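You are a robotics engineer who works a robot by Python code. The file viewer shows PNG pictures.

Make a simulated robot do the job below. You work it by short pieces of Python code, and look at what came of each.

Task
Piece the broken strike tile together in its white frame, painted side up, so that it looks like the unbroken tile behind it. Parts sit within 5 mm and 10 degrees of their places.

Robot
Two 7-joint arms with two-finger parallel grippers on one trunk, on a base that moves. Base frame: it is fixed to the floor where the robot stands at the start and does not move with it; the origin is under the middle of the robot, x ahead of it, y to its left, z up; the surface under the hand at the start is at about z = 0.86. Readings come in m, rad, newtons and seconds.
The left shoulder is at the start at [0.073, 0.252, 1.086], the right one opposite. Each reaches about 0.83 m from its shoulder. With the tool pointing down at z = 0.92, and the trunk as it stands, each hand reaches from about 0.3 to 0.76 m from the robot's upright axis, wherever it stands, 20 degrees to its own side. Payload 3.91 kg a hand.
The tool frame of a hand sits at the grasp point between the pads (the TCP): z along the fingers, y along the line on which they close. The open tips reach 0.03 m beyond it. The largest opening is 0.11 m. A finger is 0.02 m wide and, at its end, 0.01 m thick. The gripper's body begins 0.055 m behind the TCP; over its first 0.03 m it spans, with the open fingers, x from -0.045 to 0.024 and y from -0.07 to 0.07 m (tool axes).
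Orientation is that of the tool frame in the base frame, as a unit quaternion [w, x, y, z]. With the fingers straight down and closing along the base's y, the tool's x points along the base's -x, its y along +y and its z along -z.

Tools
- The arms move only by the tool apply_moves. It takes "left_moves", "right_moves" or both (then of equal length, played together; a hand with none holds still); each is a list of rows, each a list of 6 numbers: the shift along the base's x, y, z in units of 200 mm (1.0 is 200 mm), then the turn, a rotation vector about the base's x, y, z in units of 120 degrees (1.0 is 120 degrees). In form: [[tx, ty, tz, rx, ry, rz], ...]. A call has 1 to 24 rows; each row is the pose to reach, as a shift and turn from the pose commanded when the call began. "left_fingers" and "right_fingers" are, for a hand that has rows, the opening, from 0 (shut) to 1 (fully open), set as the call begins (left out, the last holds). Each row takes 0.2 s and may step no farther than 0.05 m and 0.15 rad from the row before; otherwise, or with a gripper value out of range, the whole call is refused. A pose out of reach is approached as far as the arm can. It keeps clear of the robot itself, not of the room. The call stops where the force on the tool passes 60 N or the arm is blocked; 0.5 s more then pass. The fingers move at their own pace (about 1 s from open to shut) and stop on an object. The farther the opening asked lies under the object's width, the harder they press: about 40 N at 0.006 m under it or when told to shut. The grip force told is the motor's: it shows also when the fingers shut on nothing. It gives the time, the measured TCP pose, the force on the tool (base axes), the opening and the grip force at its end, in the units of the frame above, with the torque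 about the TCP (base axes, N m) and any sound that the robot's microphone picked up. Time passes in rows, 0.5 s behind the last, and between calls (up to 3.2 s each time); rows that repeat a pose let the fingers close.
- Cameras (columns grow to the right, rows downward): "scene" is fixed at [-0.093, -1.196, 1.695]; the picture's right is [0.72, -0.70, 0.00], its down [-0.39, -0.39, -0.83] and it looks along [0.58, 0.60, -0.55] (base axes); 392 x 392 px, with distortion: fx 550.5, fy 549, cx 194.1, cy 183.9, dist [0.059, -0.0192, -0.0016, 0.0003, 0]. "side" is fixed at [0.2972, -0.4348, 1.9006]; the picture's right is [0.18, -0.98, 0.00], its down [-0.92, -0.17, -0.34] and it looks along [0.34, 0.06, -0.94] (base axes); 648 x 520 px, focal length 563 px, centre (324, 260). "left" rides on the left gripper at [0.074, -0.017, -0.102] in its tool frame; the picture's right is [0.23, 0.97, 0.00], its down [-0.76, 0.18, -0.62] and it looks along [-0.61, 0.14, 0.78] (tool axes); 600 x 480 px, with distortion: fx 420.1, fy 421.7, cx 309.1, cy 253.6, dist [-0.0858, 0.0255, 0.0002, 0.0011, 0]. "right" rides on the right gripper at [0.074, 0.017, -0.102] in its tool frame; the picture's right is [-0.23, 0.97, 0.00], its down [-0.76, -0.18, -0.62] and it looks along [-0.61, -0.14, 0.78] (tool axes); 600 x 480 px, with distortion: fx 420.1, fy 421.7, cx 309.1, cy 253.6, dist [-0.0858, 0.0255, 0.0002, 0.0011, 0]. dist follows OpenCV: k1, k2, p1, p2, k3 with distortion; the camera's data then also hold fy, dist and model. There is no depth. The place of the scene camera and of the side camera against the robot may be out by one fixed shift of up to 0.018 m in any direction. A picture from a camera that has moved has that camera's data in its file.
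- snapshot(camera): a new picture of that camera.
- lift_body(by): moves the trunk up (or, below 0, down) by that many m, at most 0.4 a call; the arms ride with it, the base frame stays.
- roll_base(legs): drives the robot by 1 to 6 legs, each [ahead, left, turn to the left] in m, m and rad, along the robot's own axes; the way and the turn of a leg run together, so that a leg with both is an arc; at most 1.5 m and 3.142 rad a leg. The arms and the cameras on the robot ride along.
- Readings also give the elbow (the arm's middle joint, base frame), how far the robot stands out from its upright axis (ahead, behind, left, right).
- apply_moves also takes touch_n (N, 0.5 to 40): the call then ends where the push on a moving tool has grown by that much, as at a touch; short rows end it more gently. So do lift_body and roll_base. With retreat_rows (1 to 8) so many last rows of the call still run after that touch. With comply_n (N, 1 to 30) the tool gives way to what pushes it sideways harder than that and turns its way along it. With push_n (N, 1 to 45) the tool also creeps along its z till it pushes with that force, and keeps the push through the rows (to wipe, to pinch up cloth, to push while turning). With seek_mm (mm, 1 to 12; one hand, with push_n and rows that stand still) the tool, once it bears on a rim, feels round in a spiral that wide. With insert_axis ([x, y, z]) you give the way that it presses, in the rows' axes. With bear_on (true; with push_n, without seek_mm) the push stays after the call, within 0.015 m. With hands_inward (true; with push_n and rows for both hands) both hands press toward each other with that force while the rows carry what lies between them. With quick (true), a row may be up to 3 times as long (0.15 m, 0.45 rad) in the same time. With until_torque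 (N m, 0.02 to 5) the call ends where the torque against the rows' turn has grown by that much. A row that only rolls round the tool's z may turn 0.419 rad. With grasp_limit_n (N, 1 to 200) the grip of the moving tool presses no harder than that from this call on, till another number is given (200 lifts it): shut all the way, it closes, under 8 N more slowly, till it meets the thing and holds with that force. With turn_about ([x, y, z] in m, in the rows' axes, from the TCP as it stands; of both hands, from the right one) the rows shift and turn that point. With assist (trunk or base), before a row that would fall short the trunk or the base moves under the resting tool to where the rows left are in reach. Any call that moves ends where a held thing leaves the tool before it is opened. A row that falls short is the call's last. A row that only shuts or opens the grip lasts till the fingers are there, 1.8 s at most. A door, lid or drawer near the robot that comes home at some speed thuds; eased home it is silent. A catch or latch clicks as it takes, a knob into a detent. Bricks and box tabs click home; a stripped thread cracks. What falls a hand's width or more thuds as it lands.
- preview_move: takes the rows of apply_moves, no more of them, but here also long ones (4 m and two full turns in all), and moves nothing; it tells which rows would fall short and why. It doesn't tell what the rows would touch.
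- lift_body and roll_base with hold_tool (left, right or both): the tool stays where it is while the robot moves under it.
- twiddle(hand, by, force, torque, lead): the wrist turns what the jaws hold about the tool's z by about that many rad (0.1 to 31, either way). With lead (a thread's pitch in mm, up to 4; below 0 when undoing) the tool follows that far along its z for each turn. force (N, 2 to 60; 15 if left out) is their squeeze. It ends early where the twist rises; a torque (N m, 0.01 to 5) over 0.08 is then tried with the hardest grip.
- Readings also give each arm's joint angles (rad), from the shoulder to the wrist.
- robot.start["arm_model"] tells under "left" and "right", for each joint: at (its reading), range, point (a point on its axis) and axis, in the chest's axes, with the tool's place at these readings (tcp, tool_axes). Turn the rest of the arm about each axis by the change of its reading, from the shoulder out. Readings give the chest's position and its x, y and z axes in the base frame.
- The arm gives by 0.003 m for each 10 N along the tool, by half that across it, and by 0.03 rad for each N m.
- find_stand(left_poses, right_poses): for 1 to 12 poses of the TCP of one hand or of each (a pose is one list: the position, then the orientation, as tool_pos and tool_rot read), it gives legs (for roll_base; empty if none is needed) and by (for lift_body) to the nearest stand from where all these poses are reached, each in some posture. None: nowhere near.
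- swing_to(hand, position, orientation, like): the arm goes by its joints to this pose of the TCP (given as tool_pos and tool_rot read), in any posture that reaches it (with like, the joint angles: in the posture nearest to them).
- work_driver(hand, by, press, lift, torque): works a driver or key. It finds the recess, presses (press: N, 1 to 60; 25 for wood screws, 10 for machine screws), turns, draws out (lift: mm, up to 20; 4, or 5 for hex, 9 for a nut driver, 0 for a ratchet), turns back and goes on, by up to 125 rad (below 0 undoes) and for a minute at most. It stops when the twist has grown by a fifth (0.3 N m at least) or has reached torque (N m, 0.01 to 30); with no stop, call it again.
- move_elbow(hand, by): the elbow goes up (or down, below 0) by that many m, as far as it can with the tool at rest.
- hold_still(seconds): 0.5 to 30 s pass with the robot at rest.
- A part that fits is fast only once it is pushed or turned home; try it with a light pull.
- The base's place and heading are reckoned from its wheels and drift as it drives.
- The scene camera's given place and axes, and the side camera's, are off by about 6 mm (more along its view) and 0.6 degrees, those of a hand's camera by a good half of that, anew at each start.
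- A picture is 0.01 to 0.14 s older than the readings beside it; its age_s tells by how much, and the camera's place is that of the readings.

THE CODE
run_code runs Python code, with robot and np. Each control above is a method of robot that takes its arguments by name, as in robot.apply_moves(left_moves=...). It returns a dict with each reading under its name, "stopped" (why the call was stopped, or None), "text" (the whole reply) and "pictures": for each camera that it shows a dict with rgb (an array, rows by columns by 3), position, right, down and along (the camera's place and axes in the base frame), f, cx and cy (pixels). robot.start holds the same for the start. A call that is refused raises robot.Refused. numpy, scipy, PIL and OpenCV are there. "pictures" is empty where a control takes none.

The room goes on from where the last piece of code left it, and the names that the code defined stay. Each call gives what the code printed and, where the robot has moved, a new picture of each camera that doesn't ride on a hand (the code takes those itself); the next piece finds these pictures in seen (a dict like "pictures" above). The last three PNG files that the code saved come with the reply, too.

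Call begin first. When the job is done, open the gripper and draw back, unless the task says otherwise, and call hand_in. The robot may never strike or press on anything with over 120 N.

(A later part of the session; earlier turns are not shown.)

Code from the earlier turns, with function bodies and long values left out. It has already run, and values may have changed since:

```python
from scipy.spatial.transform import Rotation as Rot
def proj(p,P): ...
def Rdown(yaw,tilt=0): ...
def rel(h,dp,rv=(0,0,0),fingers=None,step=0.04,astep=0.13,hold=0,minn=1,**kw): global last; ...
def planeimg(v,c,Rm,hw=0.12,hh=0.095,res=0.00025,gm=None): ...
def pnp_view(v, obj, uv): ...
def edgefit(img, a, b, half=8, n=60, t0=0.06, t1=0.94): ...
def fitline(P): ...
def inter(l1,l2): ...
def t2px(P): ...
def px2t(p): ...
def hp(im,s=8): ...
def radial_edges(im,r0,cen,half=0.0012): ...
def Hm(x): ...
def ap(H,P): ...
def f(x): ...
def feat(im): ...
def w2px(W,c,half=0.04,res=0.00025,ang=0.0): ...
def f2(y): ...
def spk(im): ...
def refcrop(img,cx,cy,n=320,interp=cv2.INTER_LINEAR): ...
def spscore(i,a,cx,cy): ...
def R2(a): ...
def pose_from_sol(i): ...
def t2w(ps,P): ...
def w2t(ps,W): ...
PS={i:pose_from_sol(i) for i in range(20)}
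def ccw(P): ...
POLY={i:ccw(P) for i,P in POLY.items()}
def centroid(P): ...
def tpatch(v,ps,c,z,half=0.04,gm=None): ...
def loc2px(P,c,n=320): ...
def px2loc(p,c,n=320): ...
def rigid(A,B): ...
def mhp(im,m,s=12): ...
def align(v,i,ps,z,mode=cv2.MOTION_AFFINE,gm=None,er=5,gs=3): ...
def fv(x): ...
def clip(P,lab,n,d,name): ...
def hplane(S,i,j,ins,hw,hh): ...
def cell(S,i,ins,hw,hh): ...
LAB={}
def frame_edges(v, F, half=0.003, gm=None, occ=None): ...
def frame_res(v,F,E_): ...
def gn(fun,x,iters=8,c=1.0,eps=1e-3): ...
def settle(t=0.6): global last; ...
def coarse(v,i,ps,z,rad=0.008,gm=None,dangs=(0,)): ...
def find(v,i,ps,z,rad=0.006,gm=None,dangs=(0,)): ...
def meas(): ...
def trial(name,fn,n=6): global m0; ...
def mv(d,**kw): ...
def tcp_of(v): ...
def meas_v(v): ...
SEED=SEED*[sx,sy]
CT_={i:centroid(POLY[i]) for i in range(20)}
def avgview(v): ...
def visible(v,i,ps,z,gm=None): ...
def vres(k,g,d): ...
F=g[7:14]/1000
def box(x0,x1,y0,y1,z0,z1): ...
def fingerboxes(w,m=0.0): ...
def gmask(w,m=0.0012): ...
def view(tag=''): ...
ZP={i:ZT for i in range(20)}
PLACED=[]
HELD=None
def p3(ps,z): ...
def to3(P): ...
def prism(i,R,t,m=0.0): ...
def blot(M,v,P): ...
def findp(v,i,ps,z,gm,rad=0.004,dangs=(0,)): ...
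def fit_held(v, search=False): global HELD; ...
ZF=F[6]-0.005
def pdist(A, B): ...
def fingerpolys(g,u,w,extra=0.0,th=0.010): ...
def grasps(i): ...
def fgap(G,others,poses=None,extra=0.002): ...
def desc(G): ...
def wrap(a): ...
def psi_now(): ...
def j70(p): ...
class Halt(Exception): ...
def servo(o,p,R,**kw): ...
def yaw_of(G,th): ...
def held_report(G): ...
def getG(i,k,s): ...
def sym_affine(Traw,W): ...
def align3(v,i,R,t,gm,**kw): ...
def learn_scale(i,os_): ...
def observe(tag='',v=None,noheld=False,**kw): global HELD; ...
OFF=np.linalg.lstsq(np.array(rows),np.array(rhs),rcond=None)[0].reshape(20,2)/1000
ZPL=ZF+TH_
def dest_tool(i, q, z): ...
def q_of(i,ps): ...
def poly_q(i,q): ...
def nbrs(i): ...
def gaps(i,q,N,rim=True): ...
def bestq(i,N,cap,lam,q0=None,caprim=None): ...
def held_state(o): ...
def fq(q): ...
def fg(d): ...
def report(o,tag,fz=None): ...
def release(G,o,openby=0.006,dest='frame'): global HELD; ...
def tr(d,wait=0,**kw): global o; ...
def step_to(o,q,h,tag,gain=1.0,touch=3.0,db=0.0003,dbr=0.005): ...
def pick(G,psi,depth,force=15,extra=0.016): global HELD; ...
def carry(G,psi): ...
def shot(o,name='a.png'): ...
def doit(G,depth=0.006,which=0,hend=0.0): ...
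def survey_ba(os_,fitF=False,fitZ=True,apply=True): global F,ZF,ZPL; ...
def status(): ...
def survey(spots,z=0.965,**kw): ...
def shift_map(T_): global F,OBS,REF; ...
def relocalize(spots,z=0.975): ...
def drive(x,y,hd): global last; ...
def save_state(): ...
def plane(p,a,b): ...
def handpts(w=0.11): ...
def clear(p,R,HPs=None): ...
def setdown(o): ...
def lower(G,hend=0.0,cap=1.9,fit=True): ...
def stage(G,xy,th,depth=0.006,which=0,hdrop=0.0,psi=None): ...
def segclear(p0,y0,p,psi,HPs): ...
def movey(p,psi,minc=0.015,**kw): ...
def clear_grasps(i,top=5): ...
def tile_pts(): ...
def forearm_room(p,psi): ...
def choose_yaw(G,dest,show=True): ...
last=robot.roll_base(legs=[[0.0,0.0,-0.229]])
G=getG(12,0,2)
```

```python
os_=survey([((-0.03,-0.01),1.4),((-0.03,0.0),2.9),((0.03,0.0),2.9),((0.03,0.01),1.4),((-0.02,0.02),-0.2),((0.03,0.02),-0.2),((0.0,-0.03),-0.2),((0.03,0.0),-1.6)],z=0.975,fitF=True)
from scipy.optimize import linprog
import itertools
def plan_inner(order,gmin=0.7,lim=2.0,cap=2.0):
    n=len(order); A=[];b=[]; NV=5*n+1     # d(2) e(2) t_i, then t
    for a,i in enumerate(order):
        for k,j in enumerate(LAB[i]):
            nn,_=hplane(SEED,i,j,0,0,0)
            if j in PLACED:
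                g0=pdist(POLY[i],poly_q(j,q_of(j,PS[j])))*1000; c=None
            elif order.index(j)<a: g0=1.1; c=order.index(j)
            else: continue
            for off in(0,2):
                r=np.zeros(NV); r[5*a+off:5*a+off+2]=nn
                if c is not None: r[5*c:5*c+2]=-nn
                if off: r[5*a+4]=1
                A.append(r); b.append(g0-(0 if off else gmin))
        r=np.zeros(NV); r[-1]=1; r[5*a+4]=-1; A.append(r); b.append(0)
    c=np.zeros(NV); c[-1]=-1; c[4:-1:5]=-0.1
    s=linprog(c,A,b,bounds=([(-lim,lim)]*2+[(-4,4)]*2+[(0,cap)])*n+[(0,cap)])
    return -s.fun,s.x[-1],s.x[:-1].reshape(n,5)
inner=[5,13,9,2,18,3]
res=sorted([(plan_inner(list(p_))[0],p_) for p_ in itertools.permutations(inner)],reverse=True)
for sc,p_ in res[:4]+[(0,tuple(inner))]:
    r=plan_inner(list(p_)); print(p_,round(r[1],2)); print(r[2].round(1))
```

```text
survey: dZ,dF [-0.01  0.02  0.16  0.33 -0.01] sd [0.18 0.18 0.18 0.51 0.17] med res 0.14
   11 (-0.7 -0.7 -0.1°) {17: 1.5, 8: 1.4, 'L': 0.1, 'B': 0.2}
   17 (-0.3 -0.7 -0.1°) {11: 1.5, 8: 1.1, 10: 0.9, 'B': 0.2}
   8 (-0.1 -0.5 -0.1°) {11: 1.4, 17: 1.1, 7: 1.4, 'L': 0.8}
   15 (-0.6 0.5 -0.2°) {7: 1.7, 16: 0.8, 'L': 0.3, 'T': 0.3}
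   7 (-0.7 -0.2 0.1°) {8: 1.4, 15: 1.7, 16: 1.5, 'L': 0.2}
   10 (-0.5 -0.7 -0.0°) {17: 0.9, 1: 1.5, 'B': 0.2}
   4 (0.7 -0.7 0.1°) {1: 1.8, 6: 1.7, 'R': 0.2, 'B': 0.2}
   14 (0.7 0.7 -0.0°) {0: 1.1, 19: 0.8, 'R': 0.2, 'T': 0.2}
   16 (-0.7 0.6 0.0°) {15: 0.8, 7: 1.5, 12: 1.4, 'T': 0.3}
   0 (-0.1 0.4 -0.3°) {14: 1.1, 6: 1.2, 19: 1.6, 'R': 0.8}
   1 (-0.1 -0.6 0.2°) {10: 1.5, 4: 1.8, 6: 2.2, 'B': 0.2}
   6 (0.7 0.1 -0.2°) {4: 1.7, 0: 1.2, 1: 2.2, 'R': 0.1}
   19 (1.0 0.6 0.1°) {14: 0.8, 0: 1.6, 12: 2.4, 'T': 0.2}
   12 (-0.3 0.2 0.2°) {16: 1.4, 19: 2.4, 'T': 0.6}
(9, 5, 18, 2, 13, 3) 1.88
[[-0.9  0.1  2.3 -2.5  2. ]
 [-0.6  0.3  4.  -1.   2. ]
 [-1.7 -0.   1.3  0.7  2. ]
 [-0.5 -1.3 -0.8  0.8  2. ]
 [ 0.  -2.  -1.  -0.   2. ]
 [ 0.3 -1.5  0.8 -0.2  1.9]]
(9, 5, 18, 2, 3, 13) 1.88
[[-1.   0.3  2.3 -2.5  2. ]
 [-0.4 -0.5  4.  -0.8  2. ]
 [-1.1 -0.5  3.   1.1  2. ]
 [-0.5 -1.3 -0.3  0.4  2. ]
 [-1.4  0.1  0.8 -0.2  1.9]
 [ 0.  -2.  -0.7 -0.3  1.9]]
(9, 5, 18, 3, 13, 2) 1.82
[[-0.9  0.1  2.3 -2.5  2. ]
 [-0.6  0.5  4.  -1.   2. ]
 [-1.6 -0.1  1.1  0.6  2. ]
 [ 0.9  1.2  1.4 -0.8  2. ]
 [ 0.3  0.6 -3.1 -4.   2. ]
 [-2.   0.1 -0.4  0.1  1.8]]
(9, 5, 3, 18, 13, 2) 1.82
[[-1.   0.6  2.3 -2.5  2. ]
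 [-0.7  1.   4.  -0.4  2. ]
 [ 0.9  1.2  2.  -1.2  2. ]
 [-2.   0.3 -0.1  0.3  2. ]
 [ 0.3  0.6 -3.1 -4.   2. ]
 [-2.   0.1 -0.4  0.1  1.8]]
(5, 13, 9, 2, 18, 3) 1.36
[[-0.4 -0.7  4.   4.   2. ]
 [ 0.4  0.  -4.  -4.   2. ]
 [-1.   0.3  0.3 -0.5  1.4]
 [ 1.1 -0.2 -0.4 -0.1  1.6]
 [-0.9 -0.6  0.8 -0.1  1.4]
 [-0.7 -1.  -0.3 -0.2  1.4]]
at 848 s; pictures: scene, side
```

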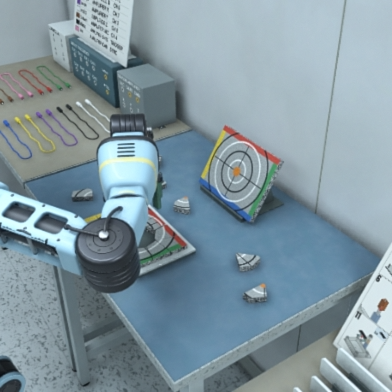

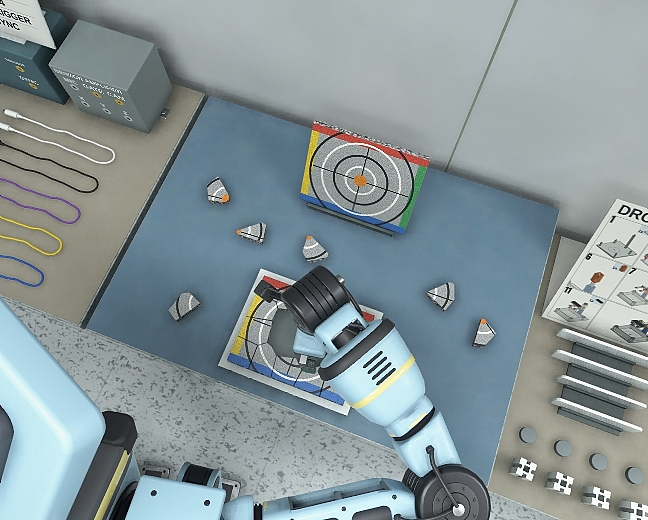

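```python
def flat6(o,i):
    a=o['ms'].get(i)
    if a is None: return None
    R,t=p3(PS[i],ZP[i]); c=np.r_[CT_[i],0]; cw=R@c+t
    def fr(y): return ((proj(o['v'],(to3(a['T'])-c)@(Rot.from_rotvec(y[3:]/1000).as_matrix()@R).T+cw+y[:3]/1000)-a['uv'])/0.05).ravel()
    y,r,sd=gn(fr,np.zeros(6),5,c=100); return round(y[2],1),round(np.rad2deg(np.hypot(y[3],y[4])/1000),1)
INNER=[9,5,18,2,13,3]
def do_inner(G,depth=0.0037,which=0):
    i=G['i']; rest=[j for j in INNER if j not in PLACED]; assert rest[0]==i
    sc,t,X=plan_inner(rest,gmin=0.75,lim=1.2,cap=1.8); OFF[i]=X[0,:2]/1000; print('plan',t,X[:,[0,1,4]].round(1).tolist())
    print('== shard',i,desc(G)); opts=choose_yaw(G,F[:3])
    o=pick(G,opts[which][1],depth); carry(G,opts[which][2])
    return finish_inner(G)
def finish_inner(G):
    i=G['i']; d=0.03-(HELD[1]@np.r_[G['g'],0]+HELD[2])[2]; last_=len(PLACED)==19
    o=lower(G,hend=d+0.0016,cap=1.9,fit=not last_)
    tip=lambda o:o['tp'][2]-0.03-ZPL
    for k in range(2):
        if tip(o)>0.0011:
            rel('right',(0,0,0.0005-tip(o)),step=0.0007,touch_n=2.5,hold=1); o=report(observe('low',verbose=False),'low',last['right_ft_force'])
    print('  tips above the neighbours %.1f'%(tip(o)*1000))
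    if o['h']>0.0062 or o['tilt']>1.5 or min(o['g'].values())<0.0: raise Halt('check before letting go')
    o=release(G,o); print('  height and tilt',flat6(o,i)); shot(o); return o
for i in INNER:
    for G in [getG(9,0,-5),getG(9,3,-10),getG(5,2,0),getG(18,0,0),getG(18,3,0),getG(2,0,0),getG(13,4,0),getG(13,0,0),getG(3,6,0),getG(3,1,0)]:
        if G['i']==i: print(i,desc(G)); choose_yaw(G,F[:3])
G=getG(9,0,-5); o=do_inner(G)
```

```text
9 edge 0(3) w 53.5 s -5 xc -10.3 corner 0 slant 0 marg 4.7 cost 4.4
  yaw options [[1.09, 0.99, -0.09, 0.17, 0.47, 1.09], [2.67, 4.13, 3.05, 0.17, -2.67, -2.05]] reach 0.0 0.0
9 edge 3(7) w 51.9 s -10 xc 0.0 corner 1 slant 9 marg 0.0 cost 6.2
  yaw options [[2.53, 3.97, 2.89, 0.16, -2.53, -1.93], [1.21, 0.83, -0.25, 0.16, 0.61, 1.21]] reach 0.0 0.0
5 edge 2(8) w 55.2 s 0 xc -3.5 corner 0 slant 0 marg 6.5 cost 1.2
  yaw options [[2.05, 0.0, 3.1, 0.04, 0.82, -2.05], [2.32, 3.15, -0.04, 0.04, -2.32, 1.09]] reach 0.0 0.0
18 edge 0(2) w 48.0 s 0 xc -4.6 corner 0 slant 0 marg 5.4 cost 1.6
  yaw options [[1.18, 0.78, -0.11, 0.07, -0.95, 1.18], [2.19, -2.36, 3.03, 0.06, 2.19, -1.96]] reach 0.0 0.0
18 edge 3(17) w 52.6 s 0 xc -2.1 corner 0 slant 0 marg 3.2 cost 1.4
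  yaw options [[2.78, -1.56, 3.82, 0.07, 1.38, -2.78], [1.76, 1.58, 0.68, 0.06, -1.76, 0.36]] reach 0.0 0.0
2 edge 0(1) w 52.1 s 0 xc -5.5 corner 0 slant 0 marg 4.5 cost 1.9
  yaw options [[12.11, -1.18, -1.18, 0.01, 1.8, 2.11], [11.34, 1.96, 1.96, 0.01, -1.34, -1.03]] reach 0.0 0.0
13 edge 4(2) w 50.6 s 0 xc -0.7 corner 0 slant 0 marg 9.3 cost 0.2
  yaw options [[3.02, -2.22, -2.23, 0.05, 2.21, 3.02], [0.93, 0.92, 0.92, 0.08, -0.93, -0.12]] reach 0.0 0.0
13 edge 0(0) w 52.7 s 0 xc 2.5 corner 0 slant 0 marg 7.5 cost 0.9
  yaw options [[0.75, 0.09, 0.08, 0.05, -0.06, 0.75], [3.08, -3.05, 3.22, 0.05, 3.08, -2.39]] reach 0.0 0.0
3 edge 6(19) w 55.5 s 0 xc -1.1 corner 0 slant 0 marg 7.7 cost 0.4
  yaw options [[1.83, 2.47, 0.79, 0.08, -1.83, 0.08], [3.07, -0.67, 3.93, 0.08, 1.31, -3.07]] reach 0.0001 0.0
3 edge 1(9) w 55.1 s 0 xc -5.5 corner 0 slant 0 marg 4.5 cost 1.9
  yaw options [[2.21, -1.55, 3.05, 0.1, 2.15, -2.21], [1.0, 1.59, -0.09, 0.06, -1.0, 0.93]] reach 0.0001 0.0
plan 1.8 [[-0.5, -0.3, 1.8], [-0.5, 0.0, 1.8], [-1.2, -0.3, 1.8], [-0.6, -1.2, 1.8], [0.5, -1.2, 1.8], [-0.0, -1.2, 1.8]]
== shard 9 edge 0(3) w 53.5 s -5 xc -10.3 corner 0 slant 0 marg 4.7 cost 4.4
  yaw options [[1.09, 0.99, -0.09, 0.17, 0.47, 1.09], [2.67, 4.13, 3.05, 0.17, -2.67, -2.05]] reach 0.0 0.0
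  obs[hov] tcp [ 526.2 -121.   949.6] corr [ 0.1  0.8  0.2  0.1 -0.   0.3] sd [0.49 0.15 0.27] shards [9] edges 29 held None moved {9: [-0.5, -0.6, -0.0]} bad []
  finger room at the pick 88.8
  grasp error [-0.9  0.2  0. ] 0.0025
  scale % [ 0.01 -0.04 -0.04 -0.14] 9
  width 53.0 (planned 53.5) force 11.9 [0.0, 0.5, -0.1]
  in hand: grasp point [0.4 0.4] depth 3.7 twist 0.2 deg tilt [-0.1 -0. ] deg w 53.0
  obs[up] tcp [ 526.8 -120.7  951.2] corr [-0.1 -0.3  0.2 -0.1  0.   0.2] sd [0.49 0.17 0.49] shards [] edges 25 held 0.978 moved {} bad []
  in hand: grasp point [0.4 0.4] depth 3.7 twist 0.2 deg tilt [-0.1 -0. ] deg w 53.0
  over: q (-0.2 -0.2 0.1°) h 33.9 tilt 0.3 gaps {8: 1.2, 7: 1.6, 16: 1.9, 12: 1.3} F None sd [0.08 0.08 0.06] sh [0, 6, 7, 8, 14] e 126 cc 0.971
  entry (1.4 -1.6 -0.4°) {8: 1.7, 7: 3.1, 16: 3.6, 12: 1.8}
  down: q (1.0 -0.9 -0.1°) h 23.4 tilt 0.2 gaps {8: 1.8, 7: 2.7, 16: 2.9, 12: 1.4} F [-0.4, -0.5, -0.5] sd [0.09 0.07 0.06] sh [0, 6, 8, 14, 16] e 103 cc 0.968
  aim: q (1.6 -2.2 -0.5°) h 20.4 tilt 0.4 gaps {8: 1.6, 7: 3.3, 16: 4.1, 12: 2.1} F [-0.4, -0.4, -1.0] sd [0.08 0.07 0.06] sh [0, 6, 8, 12, 14, 16] e 85 cc 0.966
  aim: q (1.5 -1.9 -0.6°) h 17.4 tilt 0.5 gaps {8: 1.6, 7: 3.2, 16: 3.9, 12: 2.0} F [-0.1, -1.3, -0.8] sd [0.08 0.06 0.06] sh [0, 6, 8, 12, 14, 16] e 71 cc 0.967
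  in: q (1.1 -2.4 -0.5°) h 13.5 tilt 0.4 gaps {8: 1.1, 7: 2.9, 16: 4.3, 12: 2.5} F [0.7, -0.4, -0.9] sd [0.08 0.06 0.06] sh [0, 6, 8, 12, 14, 16] e 53 cc 0.968
  in: q (1.3 -2.1 -0.6°) h 10.4 tilt 0.4 gaps {8: 1.4, 7: 3.0, 16: 4.1, 12: 2.2} F [-0.3, -0.2, 0.0] sd [0.08 0.06 0.06] sh [0, 6, 8, 12, 14, 16] e 54 cc 0.968
  in: q (1.3 -2.0 -0.6°) h 6.2 tilt 0.4 gaps {8: 1.5, 7: 3.1, 16: 4.0, 12: 2.1} F [0.2, 0.4, -0.9] sd [0.08 0.06 0.06] sh [0, 6, 8, 12, 14, 16] e 54 cc 0.967
  in: q (1.3 -2.0 -0.5°) h 5.6 tilt 0.4 gaps {8: 1.4, 7: 3.0, 16: 3.9, 12: 2.1} F [-0.3, 0.0, -0.1] sd [0.09 0.06 0.06] sh [0, 8, 12, 14, 16] e 55 cc 0.966
STOPPED: stopped in row 2 (right hand): the force on the tool changed by as much as was asked; the commanded pose now lies on the row's line, as far along as the tool got
  fit: q (0.9 -1.2 -0.0°) h 5.6 tilt 0.5 gaps {8: 1.4, 7: 2.7, 16: 3.3, 12: 1.6} F [-0.4, 0.5, 0.0] sd [0.09 0.06 0.06] sh [0, 8, 12, 14, 16] e 54 cc 0.969
  touched while fitting
STOPPED: stopped in row 3 (right hand): the force on the tool changed by as much as was asked; the commanded pose now lies on the row's line, as far along as the tool got
  low: q (0.9 -1.2 -0.0°) h 5.5 tilt 0.4 gaps {8: 1.4, 7: 2.7, 16: 3.2, 12: 1.6} F [0.6, -0.4, -0.3] sd [0.09 0.06 0.06] sh [0, 8, 12, 14, 16] e 54 cc 0.968
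STOPPED: stopped in row 3 (right hand): the force on the tool changed by as much as was asked; the commanded pose now lies on the row's line, as far along as the tool got
  low: q (0.9 -1.2 -0.0°) h 5.5 tilt 0.3 gaps {8: 1.4, 7: 2.7, 16: 3.3, 12: 1.6} F [1.1, 0.2, 0.2] sd [0.09 0.06 0.06] sh [0, 8, 12, 14, 16] e 54 cc 0.968
  tips above the neighbours 1.7
  obs[let go] tcp [ 531.4 -316.5  915.1] corr [-0.2  0.6 -0.2  0.4  0.7 -0.6] sd [0.09 0.06 0.06] shards [0, 8, 9, 12, 14, 16] edges 48 held None moved {9: [-0.0, -0.1, 0.4]} bad []
  obs[after] tcp [ 531.3 -316.5  955.2] corr [ 0.2  1.  -0.2  0.8  1.1  0.6] sd [0.09 0.08 0.07] shards [0, 6, 7, 8, 9, 12, 14, 15, 16] edges 140 held None moved {} bad []
  PLACED 9 (0.9 -1.3 0.4°) {8: 1.5, 7: 2.6, 16: 3.2, 12: 1.6} seen
  height and tilt (np.float64(-0.0), np.float64(0.1))
at 880 s; pictures: scene, side, a.png
```

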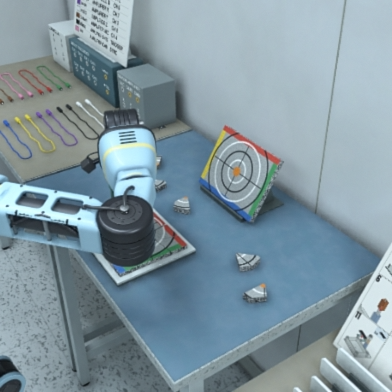

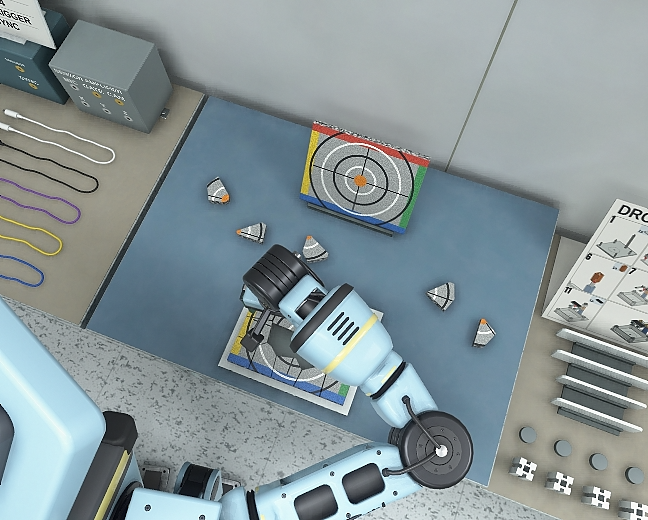

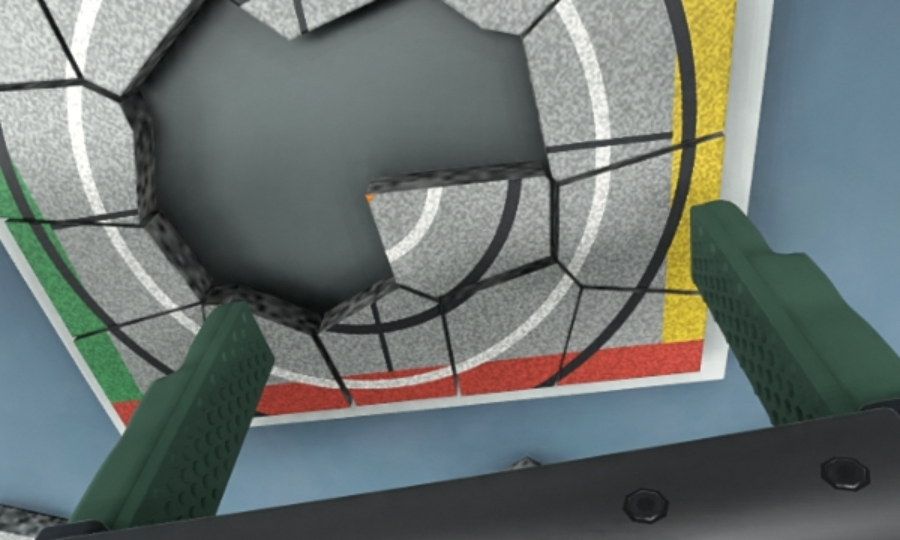

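```python
TIP=0.0316
def nudge(i,goal,contact,dirn,side=1,maxn=8):
    # push shard i with a finger's outer face at 'contact' (tile coords, nominal) along dirn
    dirn=np.array(dirn,float)/np.linalg.norm(dirn); d=R2(F[2])@dirn; c=t2w(PS[i],contact); p=c-d*0.0145
    j0,_=j70(np.r_[p,0.92]); psi=min([j0+wrap(np.arctan2(-s*d[0],s*d[1])-j0) for s in(1,-1)],key=lambda a:abs(a-j0))
    t=np.array([-d[1],d[0]]); foot=ccw(np.array([p+d*a+t*b for a,b in((-.011,-.0105),(.011,-.0105),(.011,.0105),(-.011,.0105))]))
    room=min(pdist(foot,t2w(PS[j],POLY[j])) for j in PLACED); print('room %.1f psi %.2f'%(room*1000,psi)); assert room>0.002
    movey(np.r_[p,0.945],psi,fingers=0.03); rel('right',(0,0,0),minn=5)
    o=observe('n',verbose=False); servo(o,np.r_[p,ZPL+TIP+0.005],Rdown(psi),step=0.006)
    o=observe('n',verbose=False); servo(o,np.r_[p,ZPL+TIP+0.002],Rdown(psi))
    o=observe('n',verbose=False); print('  aim error',((o['tp'][:2]-p)*1000).round(1),'w',last['right_gripper_width'])
    rel('right',(0,0,ZF+TIP+0.003-o['tp'][2]),step=0.002,touch_n=3)
    if last['stopped']: raise Halt('touch')
    for n in range(maxn):
        o=observe('n',wide=(i,),verbose=False); q=q_of(i,PS[i]); rem=(np.array(goal)-q[:2])@dirn
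        free=(t2w(PS[i],contact)-o['tp'][:2])@d-0.010-last['right_gripper_width']/2
        print('  push',n,fq(q),'left %.1f free %.1f'%(rem*1000,free*1000),fg(gaps(i,q,nbrs(i))),last['right_ft_force'],i in o['ms'])
        if rem<0.0003 or i not in o['ms']: break
        rel('right',np.r_[d*max(0.0006,min(0.002,max(0,free-0.001)+rem*0.7)),0],step=0.001,touch_n=3,hold=1)
        if last['stopped']: break
    rel('right',np.r_[-d*0.003,0],step=0.002); rel('right',(0,0,0.045),step=0.006); rel('right',(0,0,0),fingers=1.0,minn=6)
    o=observe('after',wide=(i,)); q=q_of(i,PS[i]); print('  NOW',i,fq(q),fg(gaps(i,q,nbrs(i)))); return o
u_=POLY[9][np.linalg.norm(POLY[9],axis=1).argmin()]; print(u_,CT_[9])
o=nudge(9,[-0.0009,0.0002],u_,CT_[9]-u_); shot(o)
```

```text
[-0.0075  0.0067] [-0.0339  0.0234]
room 3.5 psi 2.39
  aim error [-0.1 -0.5] w 0.0035
  push 0 (1.0 -1.1 0.4°) left 2.3 free 3.3 {8: 1.6, 7: 2.6, 16: 3.2, 12: 1.6} [0.3, 0.4, 0.5] True
  push 1 (1.0 -1.2 0.4°) left 2.3 free 1.9 {8: 1.6, 7: 2.6, 16: 3.2, 12: 1.6} [0.4, -0.4, 0.0] True
  push 2 (0.3 -0.7 0.3°) left 1.5 free 0.6 {8: 1.3, 7: 1.9, 16: 2.6, 12: 1.6} [-0.5, -0.5, -0.3] True
  push 3 (-0.5 0.0 1.0°) left 0.5 free 0.6 {8: 1.0, 7: 1.0, 16: 1.5, 12: 1.2} [-0.7, -0.4, -0.7] True
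  push 4 (-1.3 0.6 1.0°) left -0.5 free 0.6 {8: 0.6, 7: 0.2, 16: 0.8, 12: 1.2} [0.1, 0.2, 0.4] True
  obs[after] tcp [ 507.  -350.5  947.7] corr [ 0.6 -0.5  0.1  0.2  0.1 -0. ] sd [0.07 0.07 0.06] shards [4, 6, 8, 9, 10, 12, 15, 16, 17] edges 105 held None moved {} bad []
  NOW 9 (-1.3 0.6 1.1°) {8: 0.4, 7: 0.2, 16: 0.7, 12: 1.1}
at 898 s; pictures: scene, side, a.png
```

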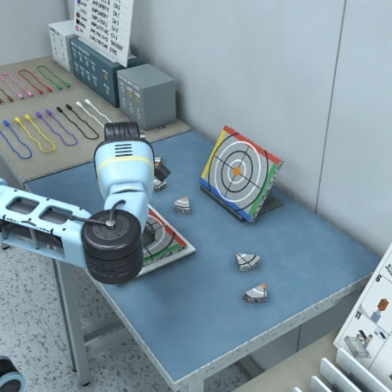

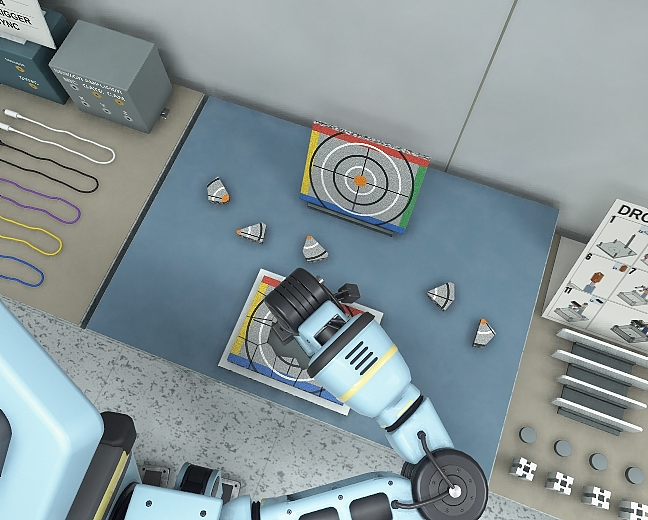

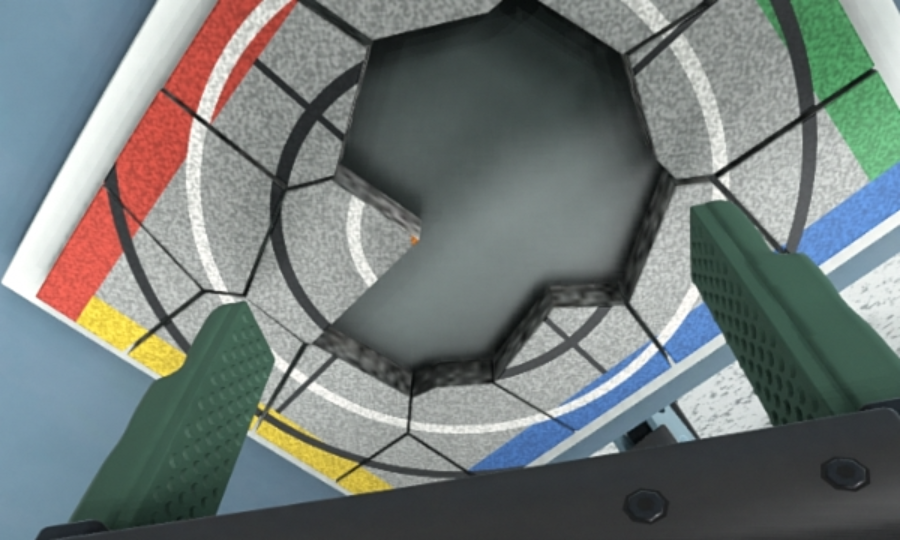

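```python
def finish_inner(G):
    i=G['i']; d=0.03-(HELD[1]@np.r_[G['g'],0]+HELD[2])[2]; last_=len(PLACED)==19
    o=lower(G,hend=d+0.0035,cap=1.9,fit=not last_)
    tip=lambda o:o['tp'][2]-0.03-ZPL
    for k in range(2):
        if tip(o)>0.0025:
            rel('right',(0,0,0.0019-tip(o)),step=0.0007,touch_n=2.5,hold=1); st=last['stopped']; o=report(observe('low',verbose=False),'low',last['right_ft_force'])
            if st: break
    print('  tips above the neighbours %.1f'%(tip(o)*1000))
    if o['h']>0.0068 or o['tilt']>1.5 or min(o['g'].values())<-0.1: raise Halt('check before letting go')
    o=release(G,o); print('  height and tilt',flat6(o,i)); shot(o); return o
G=getG(5,2,0); o=do_inner(G,depth=0.0032)
```

```text
plan 1.8 [[-0.4, -0.0, 1.8], [-1.2, -0.2, 1.8], [-0.5, -1.1, 1.8], [0.5, -1.2, 1.8], [-1.0, 0.3, 1.8]]
== shard 5 edge 2(8) w 55.2 s 0 xc -3.5 corner 0 slant 0 marg 6.5 cost 1.2
  yaw options [[2.04, 0.0, 3.1, 0.04, 0.84, -2.04], [2.3, 3.15, -0.04, 0.04, -2.3, 1.1]] reach 0.0 0.0
  obs[hov] tcp [ 699.3 -209.3  951.4] corr [ 0.5 -0.2 -0.  -0.1 -0.   0.3] sd [0.2  0.22 0.22] shards [2, 5] edges 0 held None moved {5: [-0.1, 0.5, 0.1]} bad []
  finger room at the pick 47.8
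  grasp error [-0.  -0.2 -0.3] 0.0052
  scale % [-0.01 -0.   -0.   -0.03] 8
  width 54.4 (planned 55.2) force 12.5 [0.3, 0.1, 0.5]
  in hand: grasp point [0.  0.2] depth 3.1 twist -0.1 deg tilt [-0.3  0.2] deg w 54.4
  obs[up] tcp [ 698.1 -207.6  951.2] corr [ 0.2 -0.3  0.4 -0.1 -0.   0.2] sd [0.21 0.25 0.29] shards [2] edges 0 held 0.986 moved {} bad []
  in hand: grasp point [0.  0.2] depth 3.1 twist -0.1 deg tilt [-0.3  0.3] deg w 54.4
  over: q (-1.4 -0.1 0.0°) h 36.2 tilt 0.4 gaps {17: 1.2, 8: -0.3, 7: 3.9, 9: 1.3} F None sd [0.08 0.07 0.06] sh [0, 4, 6, 7, 8, 9, 10, 17] e 101 cc 0.978
  entry (1.2 -0.1 1.1°) {17: 1.7, 8: 1.9, 7: 4.8, 9: 1.7}
  down: q (0.9 0.7 0.9°) h 21.9 tilt 0.4 gaps {17: 2.6, 8: 1.8, 7: 4.0, 9: 0.8} F [0.1, -0.8, -2.6] sd [0.07 0.06 0.06] sh [0, 4, 6, 7, 8, 9, 10, 16, 17] e 60 cc 0.98
  aim: q (1.0 0.4 1.0°) h 20.5 tilt 0.4 gaps {17: 2.3, 8: 1.9, 7: 4.2, 9: 1.1} F [1.2, -0.1, -0.2] sd [0.07 0.06 0.05] sh [0, 4, 6, 7, 8, 9, 10, 16, 17] e 60 cc 0.98
  aim: q (0.9 -0.7 1.0°) h 18.7 tilt 0.3 gaps {17: 1.2, 8: 1.6, 7: 5.3, 9: 2.3} F [0.3, 0.8, -1.4] sd [0.07 0.06 0.06] sh [4, 6, 7, 8, 9, 10, 16, 17] e 61 cc 0.98
  in: q (1.4 -0.3 0.9°) h 14.3 tilt 0.2 gaps {17: 1.7, 8: 2.1, 7: 4.9, 9: 1.8} F [0.0, -0.3, -0.3] sd [0.07 0.06 0.06] sh [4, 6, 7, 8, 9, 10, 16, 17] e 61 cc 0.981
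  in: q (0.8 0.2 1.0°) h 10.6 tilt 0.3 gaps {17: 2.0, 8: 1.6, 7: 4.3, 9: 1.3} F [0.1, -0.2, -1.9] sd [0.07 0.06 0.07] sh [6, 7, 8, 9, 10, 16, 17] e 61 cc 0.972
  in: q (1.4 -0.0 1.0°) h 6.5 tilt 0.2 gaps {17: 2.0, 8: 2.1, 7: 4.7, 9: 1.6} F [0.2, -0.2, -0.2] sd [0.07 0.06 0.06] sh [6, 7, 8, 9, 10, 16, 17] e 59 cc 0.982
  fit: q (0.3 0.8 0.5°) h 6.1 tilt 0.2 gaps {17: 2.6, 8: 1.4, 7: 3.5, 9: 0.5} F [0.2, 0.8, -0.7] sd [0.07 0.06 0.06] sh [6, 7, 8, 9, 10, 15, 16, 17] e 58 cc 0.981
  fit: q (-0.3 -0.5 -0.1°) h 7.3 tilt 0.3 gaps {17: 1.3, 8: 0.8, 7: 4.4, 9: 1.6} F [-0.4, -0.3, -1.5] sd [0.07 0.06 0.06] sh [6, 7, 8, 9, 10, 16, 17] e 59 cc 0.98
  low: q (-0.4 -0.6 -0.0°) h 5.2 tilt 0.3 gaps {17: 1.1, 8: 0.7, 7: 4.5, 9: 1.7} F [-0.5, -0.4, -0.6] sd [0.07 0.06 0.06] sh [6, 7, 8, 9, 10, 16, 17] e 57 cc 0.981
  tips above the neighbours 2.0
  obs[let go] tcp [ 505.6 -315.4  915. ] corr [-0.6  0.7 -0.2  0.4 -0.7  0.5] sd [0.07 0.06 0.06] shards [5, 6, 7, 8, 9, 10, 16, 17] edges 54 held None moved {8: [0.1, 0.6, 0.2]} bad []
  obs[after] tcp [ 505.2 -314.7  955.4] corr [-0.1  0.1  0.1  0.2 -1.3  0.3] sd [0.08 0.07 0.07] shards [0, 1, 5, 6, 7, 8, 9, 10, 11, 17] edges 134 held None moved {} bad []
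  PLACED 5 (-0.4 -0.7 -0.0°) {17: 1.0, 8: 1.4, 7: 4.7, 9: 1.9} seen
  height and tilt (np.float64(-0.2), np.float64(0.1))
at 929 s; pictures: scene, side, a.png
```

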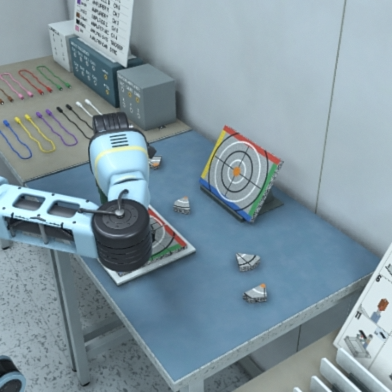

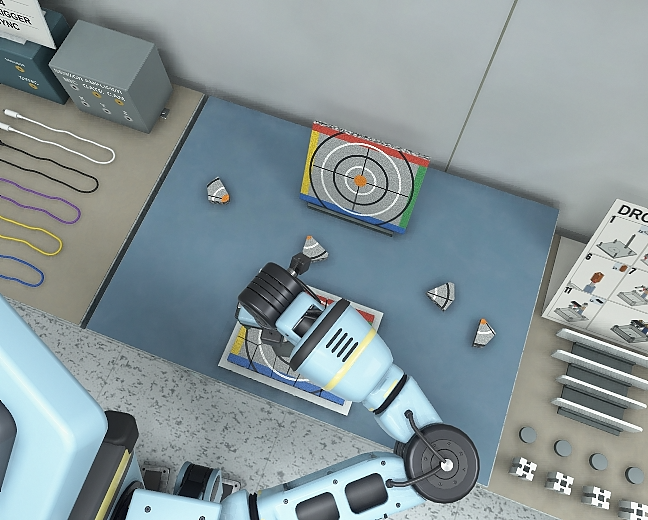

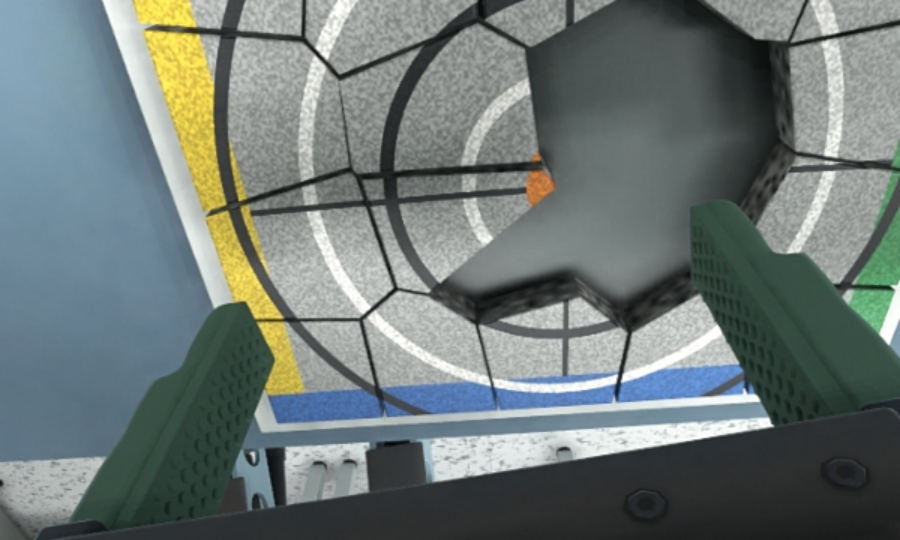

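```python
def finish_inner(G):
    i=G['i']; d=0.03-(HELD[1]@np.r_[G['g'],0]+HELD[2])[2]; last_=len(PLACED)==19
    o=lower(G,hend=d+0.0035,cap=1.9,fit=not last_)
    tip=lambda o:o['tp'][2]-0.03-ZPL
    for k in range(2):
        if tip(o)>0.0032:
            rel('right',(0,0,0.0026-tip(o)),step=0.0007,touch_n=2.5,hold=1); st=last['stopped']; o=report(observe('low',verbose=False),'low',last['right_ft_force'])
            if st: break
    print('  tips above the neighbours %.1f'%(tip(o)*1000))
    if o['h']>0.0072 or o['tilt']>1.5 or min(o['g'].values())<-0.1: raise Halt('check before letting go')
    o=release(G,o); print('  height and tilt',flat6(o,i)); shot(o); return o
G=getG(18,0,0); o=do_inner(G,depth=0.003)
```

```text
plan 1.8 [[-0.9, -0.7, 1.8], [-0.6, -1.2, 1.8], [0.4, -1.2, 1.8], [-1.2, -0.1, 1.8]]
== shard 18 edge 0(2) w 48.0 s 0 xc -4.6 corner 0 slant 0 marg 5.4 cost 1.6
  yaw options [[1.19, 0.78, -0.11, 0.07, -0.94, 1.19], [2.2, -2.36, 3.03, 0.06, 2.2, -1.95]] reach 0.0 0.0
  obs[hov] tcp [ 570.6 -670.9  951.8] corr [ 0.1 -0.7 -0.2  0.   0.  -0.2] sd [0.23 0.23 0.25] shards [13, 18] edges 0 held None moved {} bad []
  finger room at the pick 65.6
  grasp error [-0.3  0.1 -0. ] 0.0022
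  scale % [-0.1  -0.03 -0.03 -0.17] 5
  width 47.4 (planned 48.0) force 11.9 [0.0, -0.3, 0.3]
  in hand: grasp point [0.2 0.3] depth 3.1 twist 0.3 deg tilt [ 0.2 -0.1] deg w 47.4
  obs[up] tcp [ 570.9 -671.9  950.8] corr [ 0.2 -0.6  0.1 -0.  -0.  -0.1] sd [0.27 0.25 0.33] shards [13] edges 0 held 0.978 moved {} bad []
  in hand: grasp point [0.2 0.3] depth 3.1 twist 0.3 deg tilt [ 0.2 -0.1] deg w 47.4
  over: q (-0.8 -0.8 0.1°) h 34.9 tilt 0.1 gaps {17: 0.6, 10: 1.0, 5: 0.9} F None sd [0.06 0.06 0.05] sh [0, 1, 4, 6, 8, 9, 10, 11, 12, 17] e 142 cc 0.944
  entry (2.3 0.6 -0.0°) {17: 3.7, 10: 1.7, 5: 1.7}
  down: q (1.6 1.5 0.1°) h 22.8 tilt 0.1 gaps {17: 3.9, 10: 2.6, 5: 0.6} F [-0.6, 0.8, -0.9] sd [0.06 0.06 0.04] sh [0, 1, 4, 6, 8, 9, 10, 11, 17] e 124 cc 0.938
  aim: q (2.7 0.7 0.2°) h 19.7 tilt 0.1 gaps {17: 4.0, 10: 1.6, 5: 1.7} F [-0.4, 0.2, -0.3] sd [0.06 0.06 0.04] sh [0, 1, 4, 6, 8, 9, 10, 11, 17] e 125 cc 0.937
  aim: q (2.6 0.7 0.2°) h 18.5 tilt 0.2 gaps {17: 3.9, 10: 1.6, 5: 1.7} F [0.2, -0.7, -0.3] sd [0.06 0.06 0.04] sh [0, 1, 4, 6, 8, 9, 10, 11, 17] e 117 cc 0.938
  in: q (2.6 0.7 0.2°) h 14.6 tilt 0.1 gaps {17: 4.0, 10: 1.6, 5: 1.8} F [0.3, -0.5, -0.2] sd [0.06 0.06 0.04] sh [0, 1, 4, 6, 8, 9, 10, 11, 17] e 109 cc 0.94
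  in: q (2.3 0.5 0.1°) h 9.9 tilt 0.1 gaps {17: 3.6, 10: 1.5, 5: 1.7} F [-1.1, -0.8, -0.2] sd [0.05 0.05 0.04] sh [0, 1, 4, 5, 6, 8, 9, 10, 11, 17] e 95 cc 0.94
  in: q (2.5 1.2 0.2°) h 6.9 tilt 0.2 gaps {17: 4.3, 10: 2.1, 5: 1.3} F [0.7, -0.9, -0.4] sd [0.05 0.05 0.04] sh [0, 1, 4, 5, 6, 8, 9, 10, 11, 17] e 63 cc 0.938
  fit: q (0.5 -0.3 0.2°) h 6.9 tilt 0.2 gaps {17: 1.8, 10: 1.0, 5: 1.3} F [-0.2, 0.8, 0.6] sd [0.05 0.05 0.04] sh [0, 1, 4, 5, 6, 8, 9, 10, 11, 17] e 91 cc 0.937
  fit: q (-1.0 -0.7 0.2°) h 6.7 tilt 0.2 gaps {17: 0.6, 10: 1.1, 5: 0.6} F [0.8, 0.8, -0.2] sd [0.05 0.05 0.04] sh [0, 1, 4, 5, 6, 8, 9, 10, 11, 17] e 90 cc 0.94
  low: q (-0.9 -0.6 0.2°) h 6.7 tilt 0.1 gaps {17: 0.7, 10: 1.1, 5: 0.7} F [0.4, 0.7, -0.4] sd [0.05 0.05 0.04] sh [0, 1, 4, 5, 6, 8, 9, 10, 11, 17] e 88 cc 0.94
  low: q (-0.8 -0.6 0.2°) h 5.5 tilt 0.2 gaps {17: 0.7, 10: 1.1, 5: 0.6} F [-0.7, -1.0, -0.6] sd [0.05 0.05 0.04] sh [0, 1, 4, 5, 6, 8, 9, 10, 11, 17] e 91 cc 0.939
  tips above the neighbours 2.2
  obs[let go] tcp [ 485.3 -321.1  915.5] corr [ 0.9 -0.5  0.1 -0.5 -0.1 -0. ] sd [0.05 0.05 0.04] shards [0, 1, 4, 5, 6, 8, 9, 10, 11, 17, 18] edges 89 held None moved {} bad []
  obs[after] tcp [ 484.9 -320.1  956. ] corr [-0.1  1.2 -0.4  1.   0.2 -0.3] sd [0.07 0.07 0.05] shards [1, 4, 5, 6, 7, 8, 9, 10, 11, 12, 15, 16, 17, 18, 19] edges 84 held None moved {} bad []
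  PLACED 18 (-0.8 -0.7 -0.0°) {17: 0.7, 10: 1.0, 5: 0.9} seen
  height and tilt (np.float64(-0.1), np.float64(0.2))
at 958 s; pictures: scene, side, a.png
```

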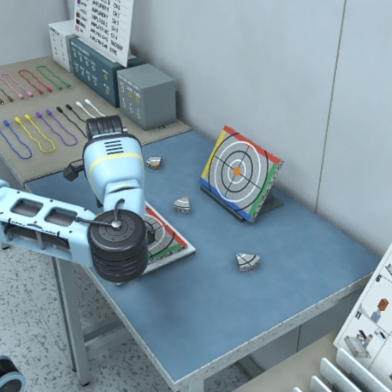

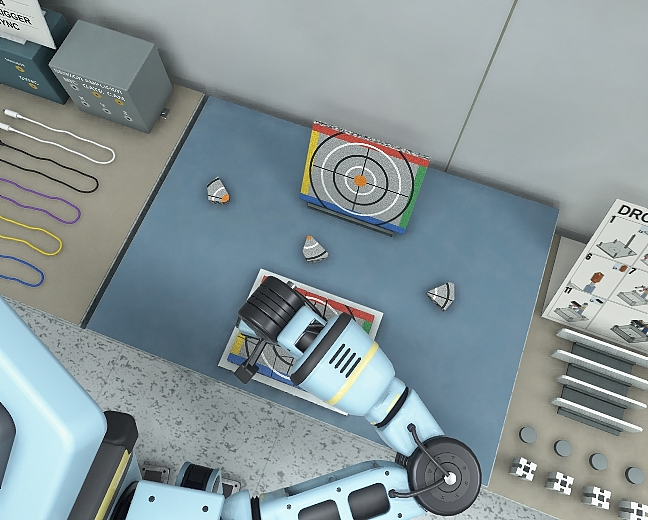

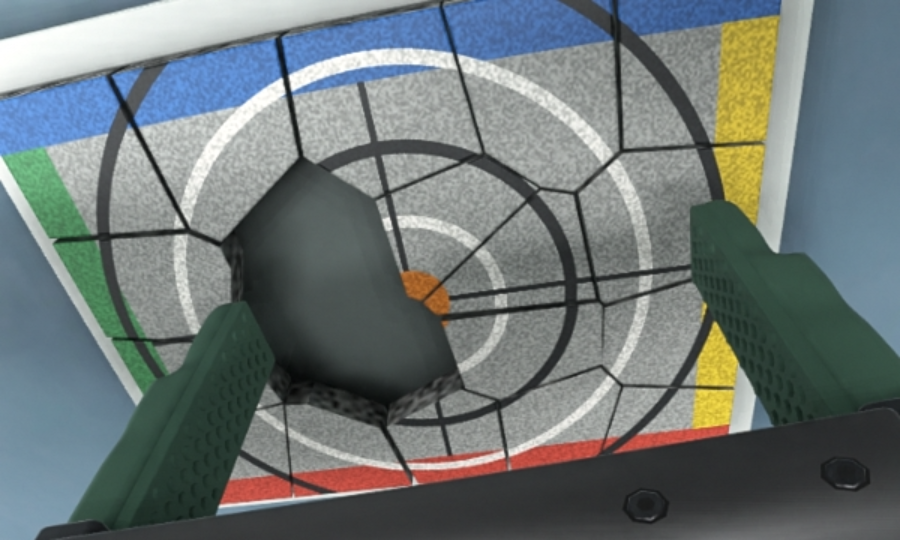

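```python
G=getG(2,4,-2); o=do_inner(G,depth=0.003)
```

```text
plan 1.8 [[-0.6, -1.1, 1.8], [0.3, -1.2, 1.8], [-1.2, -0.1, 1.8]]
== shard 2 edge 4(18) w 49.6 s -2 xc 7.0 corner 0 slant 0 marg 1.0 cost 5.1
  yaw options [[2.4, 3.03, 3.03, 0.04, -2.4, -2.12], [1.02, -0.11, -0.11, 0.04, 0.74, 1.02]] reach 0.0 0.0
  obs[hov] tcp [ 683.3 -341.1  948.1] corr [ 0.1 -0.   0.5  0.  -0.1  0. ] sd [0.15 0.49 0.27] shards [2] edges 13 held None moved {} bad []
  finger room at the pick 73.3
  grasp error [ 0.4  0.1 -0.3] 0.0043
  scale % [-0.08  0.01  0.01  0.  ] 13
  width 48.6 (planned 49.6) force 12.2 [0.6, -1.2, -0.1]
  in hand: grasp point [-0.5  0.2] depth 2.9 twist -0.1 deg tilt [0.1 0.1] deg w 48.6
  obs[up] tcp [ 684.7 -342.3  951. ] corr [0. 0. 0. 0. 0. 0.] sd [0.5 0.5 0.5] shards [] edges 0 held 0.988 moved {} bad []
  in hand: grasp point [-0.5  0.2] depth 2.9 twist -0.1 deg tilt [0.1 0. ] deg w 48.6
  over: q (-1.4 -1.0 0.2°) h 34.3 tilt 0.1 gaps {10: 0.3, 1: 1.4, 6: 3.2, 5: 5.9, 18: 0.4} F None sd [0.07 0.07 0.05] sh [1, 4, 5, 6, 7, 8, 10, 17, 18, 19] e 51 cc 0.975
  entry (-0.2 0.5 -0.1°) {10: 2.3, 1: 1.8, 6: 1.9, 5: 6.2, 18: 1.8}
  down: q (0.4 -0.7 0.2°) h 22.8 tilt 0.1 gaps {10: 1.8, 1: 0.7, 6: 1.4, 5: 6.8, 18: 2.3} F [0.1, 0.9, -0.9] sd [0.06 0.06 0.05] sh [1, 4, 5, 6, 7, 8, 10, 17, 18] e 50 cc 0.973
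  aim: q (-0.5 0.1 0.2°) h 20.0 tilt 0.1 gaps {10: 1.8, 1: 1.8, 6: 2.2, 5: 5.7, 18: 1.4} F [0.9, -0.5, -1.1] sd [0.06 0.06 0.05] sh [1, 4, 5, 6, 7, 8, 10, 17, 18] e 51 cc 0.973
  aim: q (0.1 1.1 0.2°) h 18.7 tilt 0.1 gaps {10: 2.8, 1: 2.3, 6: 1.6, 5: 6.3, 18: 2.1} F [-0.5, 0.1, -0.5] sd [0.06 0.06 0.05] sh [1, 4, 5, 6, 7, 8, 10, 17, 18] e 51 cc 0.973
  in: q (-0.3 0.5 0.2°) h 14.3 tilt 0.1 gaps {10: 2.2, 1: 2.0, 6: 1.9, 5: 6.0, 18: 1.7} F [0.8, 0.9, -0.3] sd [0.06 0.06 0.05] sh [1, 4, 5, 6, 7, 8, 10, 17, 18] e 51 cc 0.973
  in: q (0.1 0.8 -0.1°) h 10.6 tilt 0.2 gaps {10: 2.7, 1: 2.0, 6: 1.6, 5: 6.5, 18: 2.1} F [0.7, -0.1, -1.8] sd [0.06 0.06 0.05] sh [1, 4, 5, 6, 7, 8, 10, 17, 18] e 51 cc 0.973
  in: q (0.0 0.8 -0.1°) h 6.9 tilt 0.1 gaps {10: 2.6, 1: 2.0, 6: 1.7, 5: 6.4, 18: 2.0} F [0.6, 0.1, -1.4] sd [0.06 0.06 0.05] sh [1, 4, 5, 6, 8, 10, 17, 18] e 50 cc 0.973
  fit: q (-0.3 -0.1 -0.1°) h 6.4 tilt 0.2 gaps {10: 1.7, 1: 1.4, 6: 2.1, 5: 6.0, 18: 1.6} F [0.1, 0.3, 0.2] sd [0.06 0.06 0.05] sh [1, 4, 5, 6, 8, 10, 17, 18] e 50 cc 0.973
  fit: q (-0.1 -1.5 -0.1°) h 6.3 tilt 0.2 gaps {10: 0.8, 1: 0.2, 6: 2.0, 5: 7.1, 18: 1.7} F [0.6, -0.1, -0.8] sd [0.06 0.06 0.05] sh [1, 4, 5, 6, 8, 10, 17, 18] e 50 cc 0.973
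  fit: q (-0.6 -0.9 -0.1°) h 6.5 tilt 0.2 gaps {10: 0.9, 1: 1.0, 6: 2.4, 5: 6.3, 18: 1.3} F [0.3, -0.6, -0.1] sd [0.06 0.06 0.05] sh [1, 4, 5, 6, 8, 10, 17, 18] e 50 cc 0.973
  low: q (-0.7 -0.5 -0.1°) h 5.9 tilt 0.2 gaps {10: 1.2, 1: 1.3, 6: 2.5, 5: 5.9, 18: 1.2} F [-0.4, -0.6, -0.4] sd [0.06 0.06 0.05] sh [1, 4, 5, 6, 8, 10, 17, 18] e 51 cc 0.973
  tips above the neighbours 3.0
  obs[let go] tcp [ 477.5 -370.4  916.2] corr [-0.4  0.  -0.3 -0.3 -0.1  1.5] sd [0.06 0.06 0.05] shards [1, 2, 4, 5, 6, 8, 10, 17, 18] edges 48 held None moved {} bad []
  obs[after] tcp [ 477.3 -370.5  955.3] corr [ 0.2  1.  -0.8  0.8  0.2  0.6] sd [0.07 0.07 0.06] shards [0, 1, 2, 4, 5, 6, 8, 9, 10, 12, 14, 16, 17, 18, 19] edges 48 held None moved {} bad []
  PLACED 2 (-0.7 -0.4 -0.1°) {10: 1.2, 1: 1.4, 6: 2.5, 5: 5.9, 18: 1.2} seen
  height and tilt (np.float64(-0.1), np.float64(0.1))
at 985 s; pictures: scene, side, a.png
```

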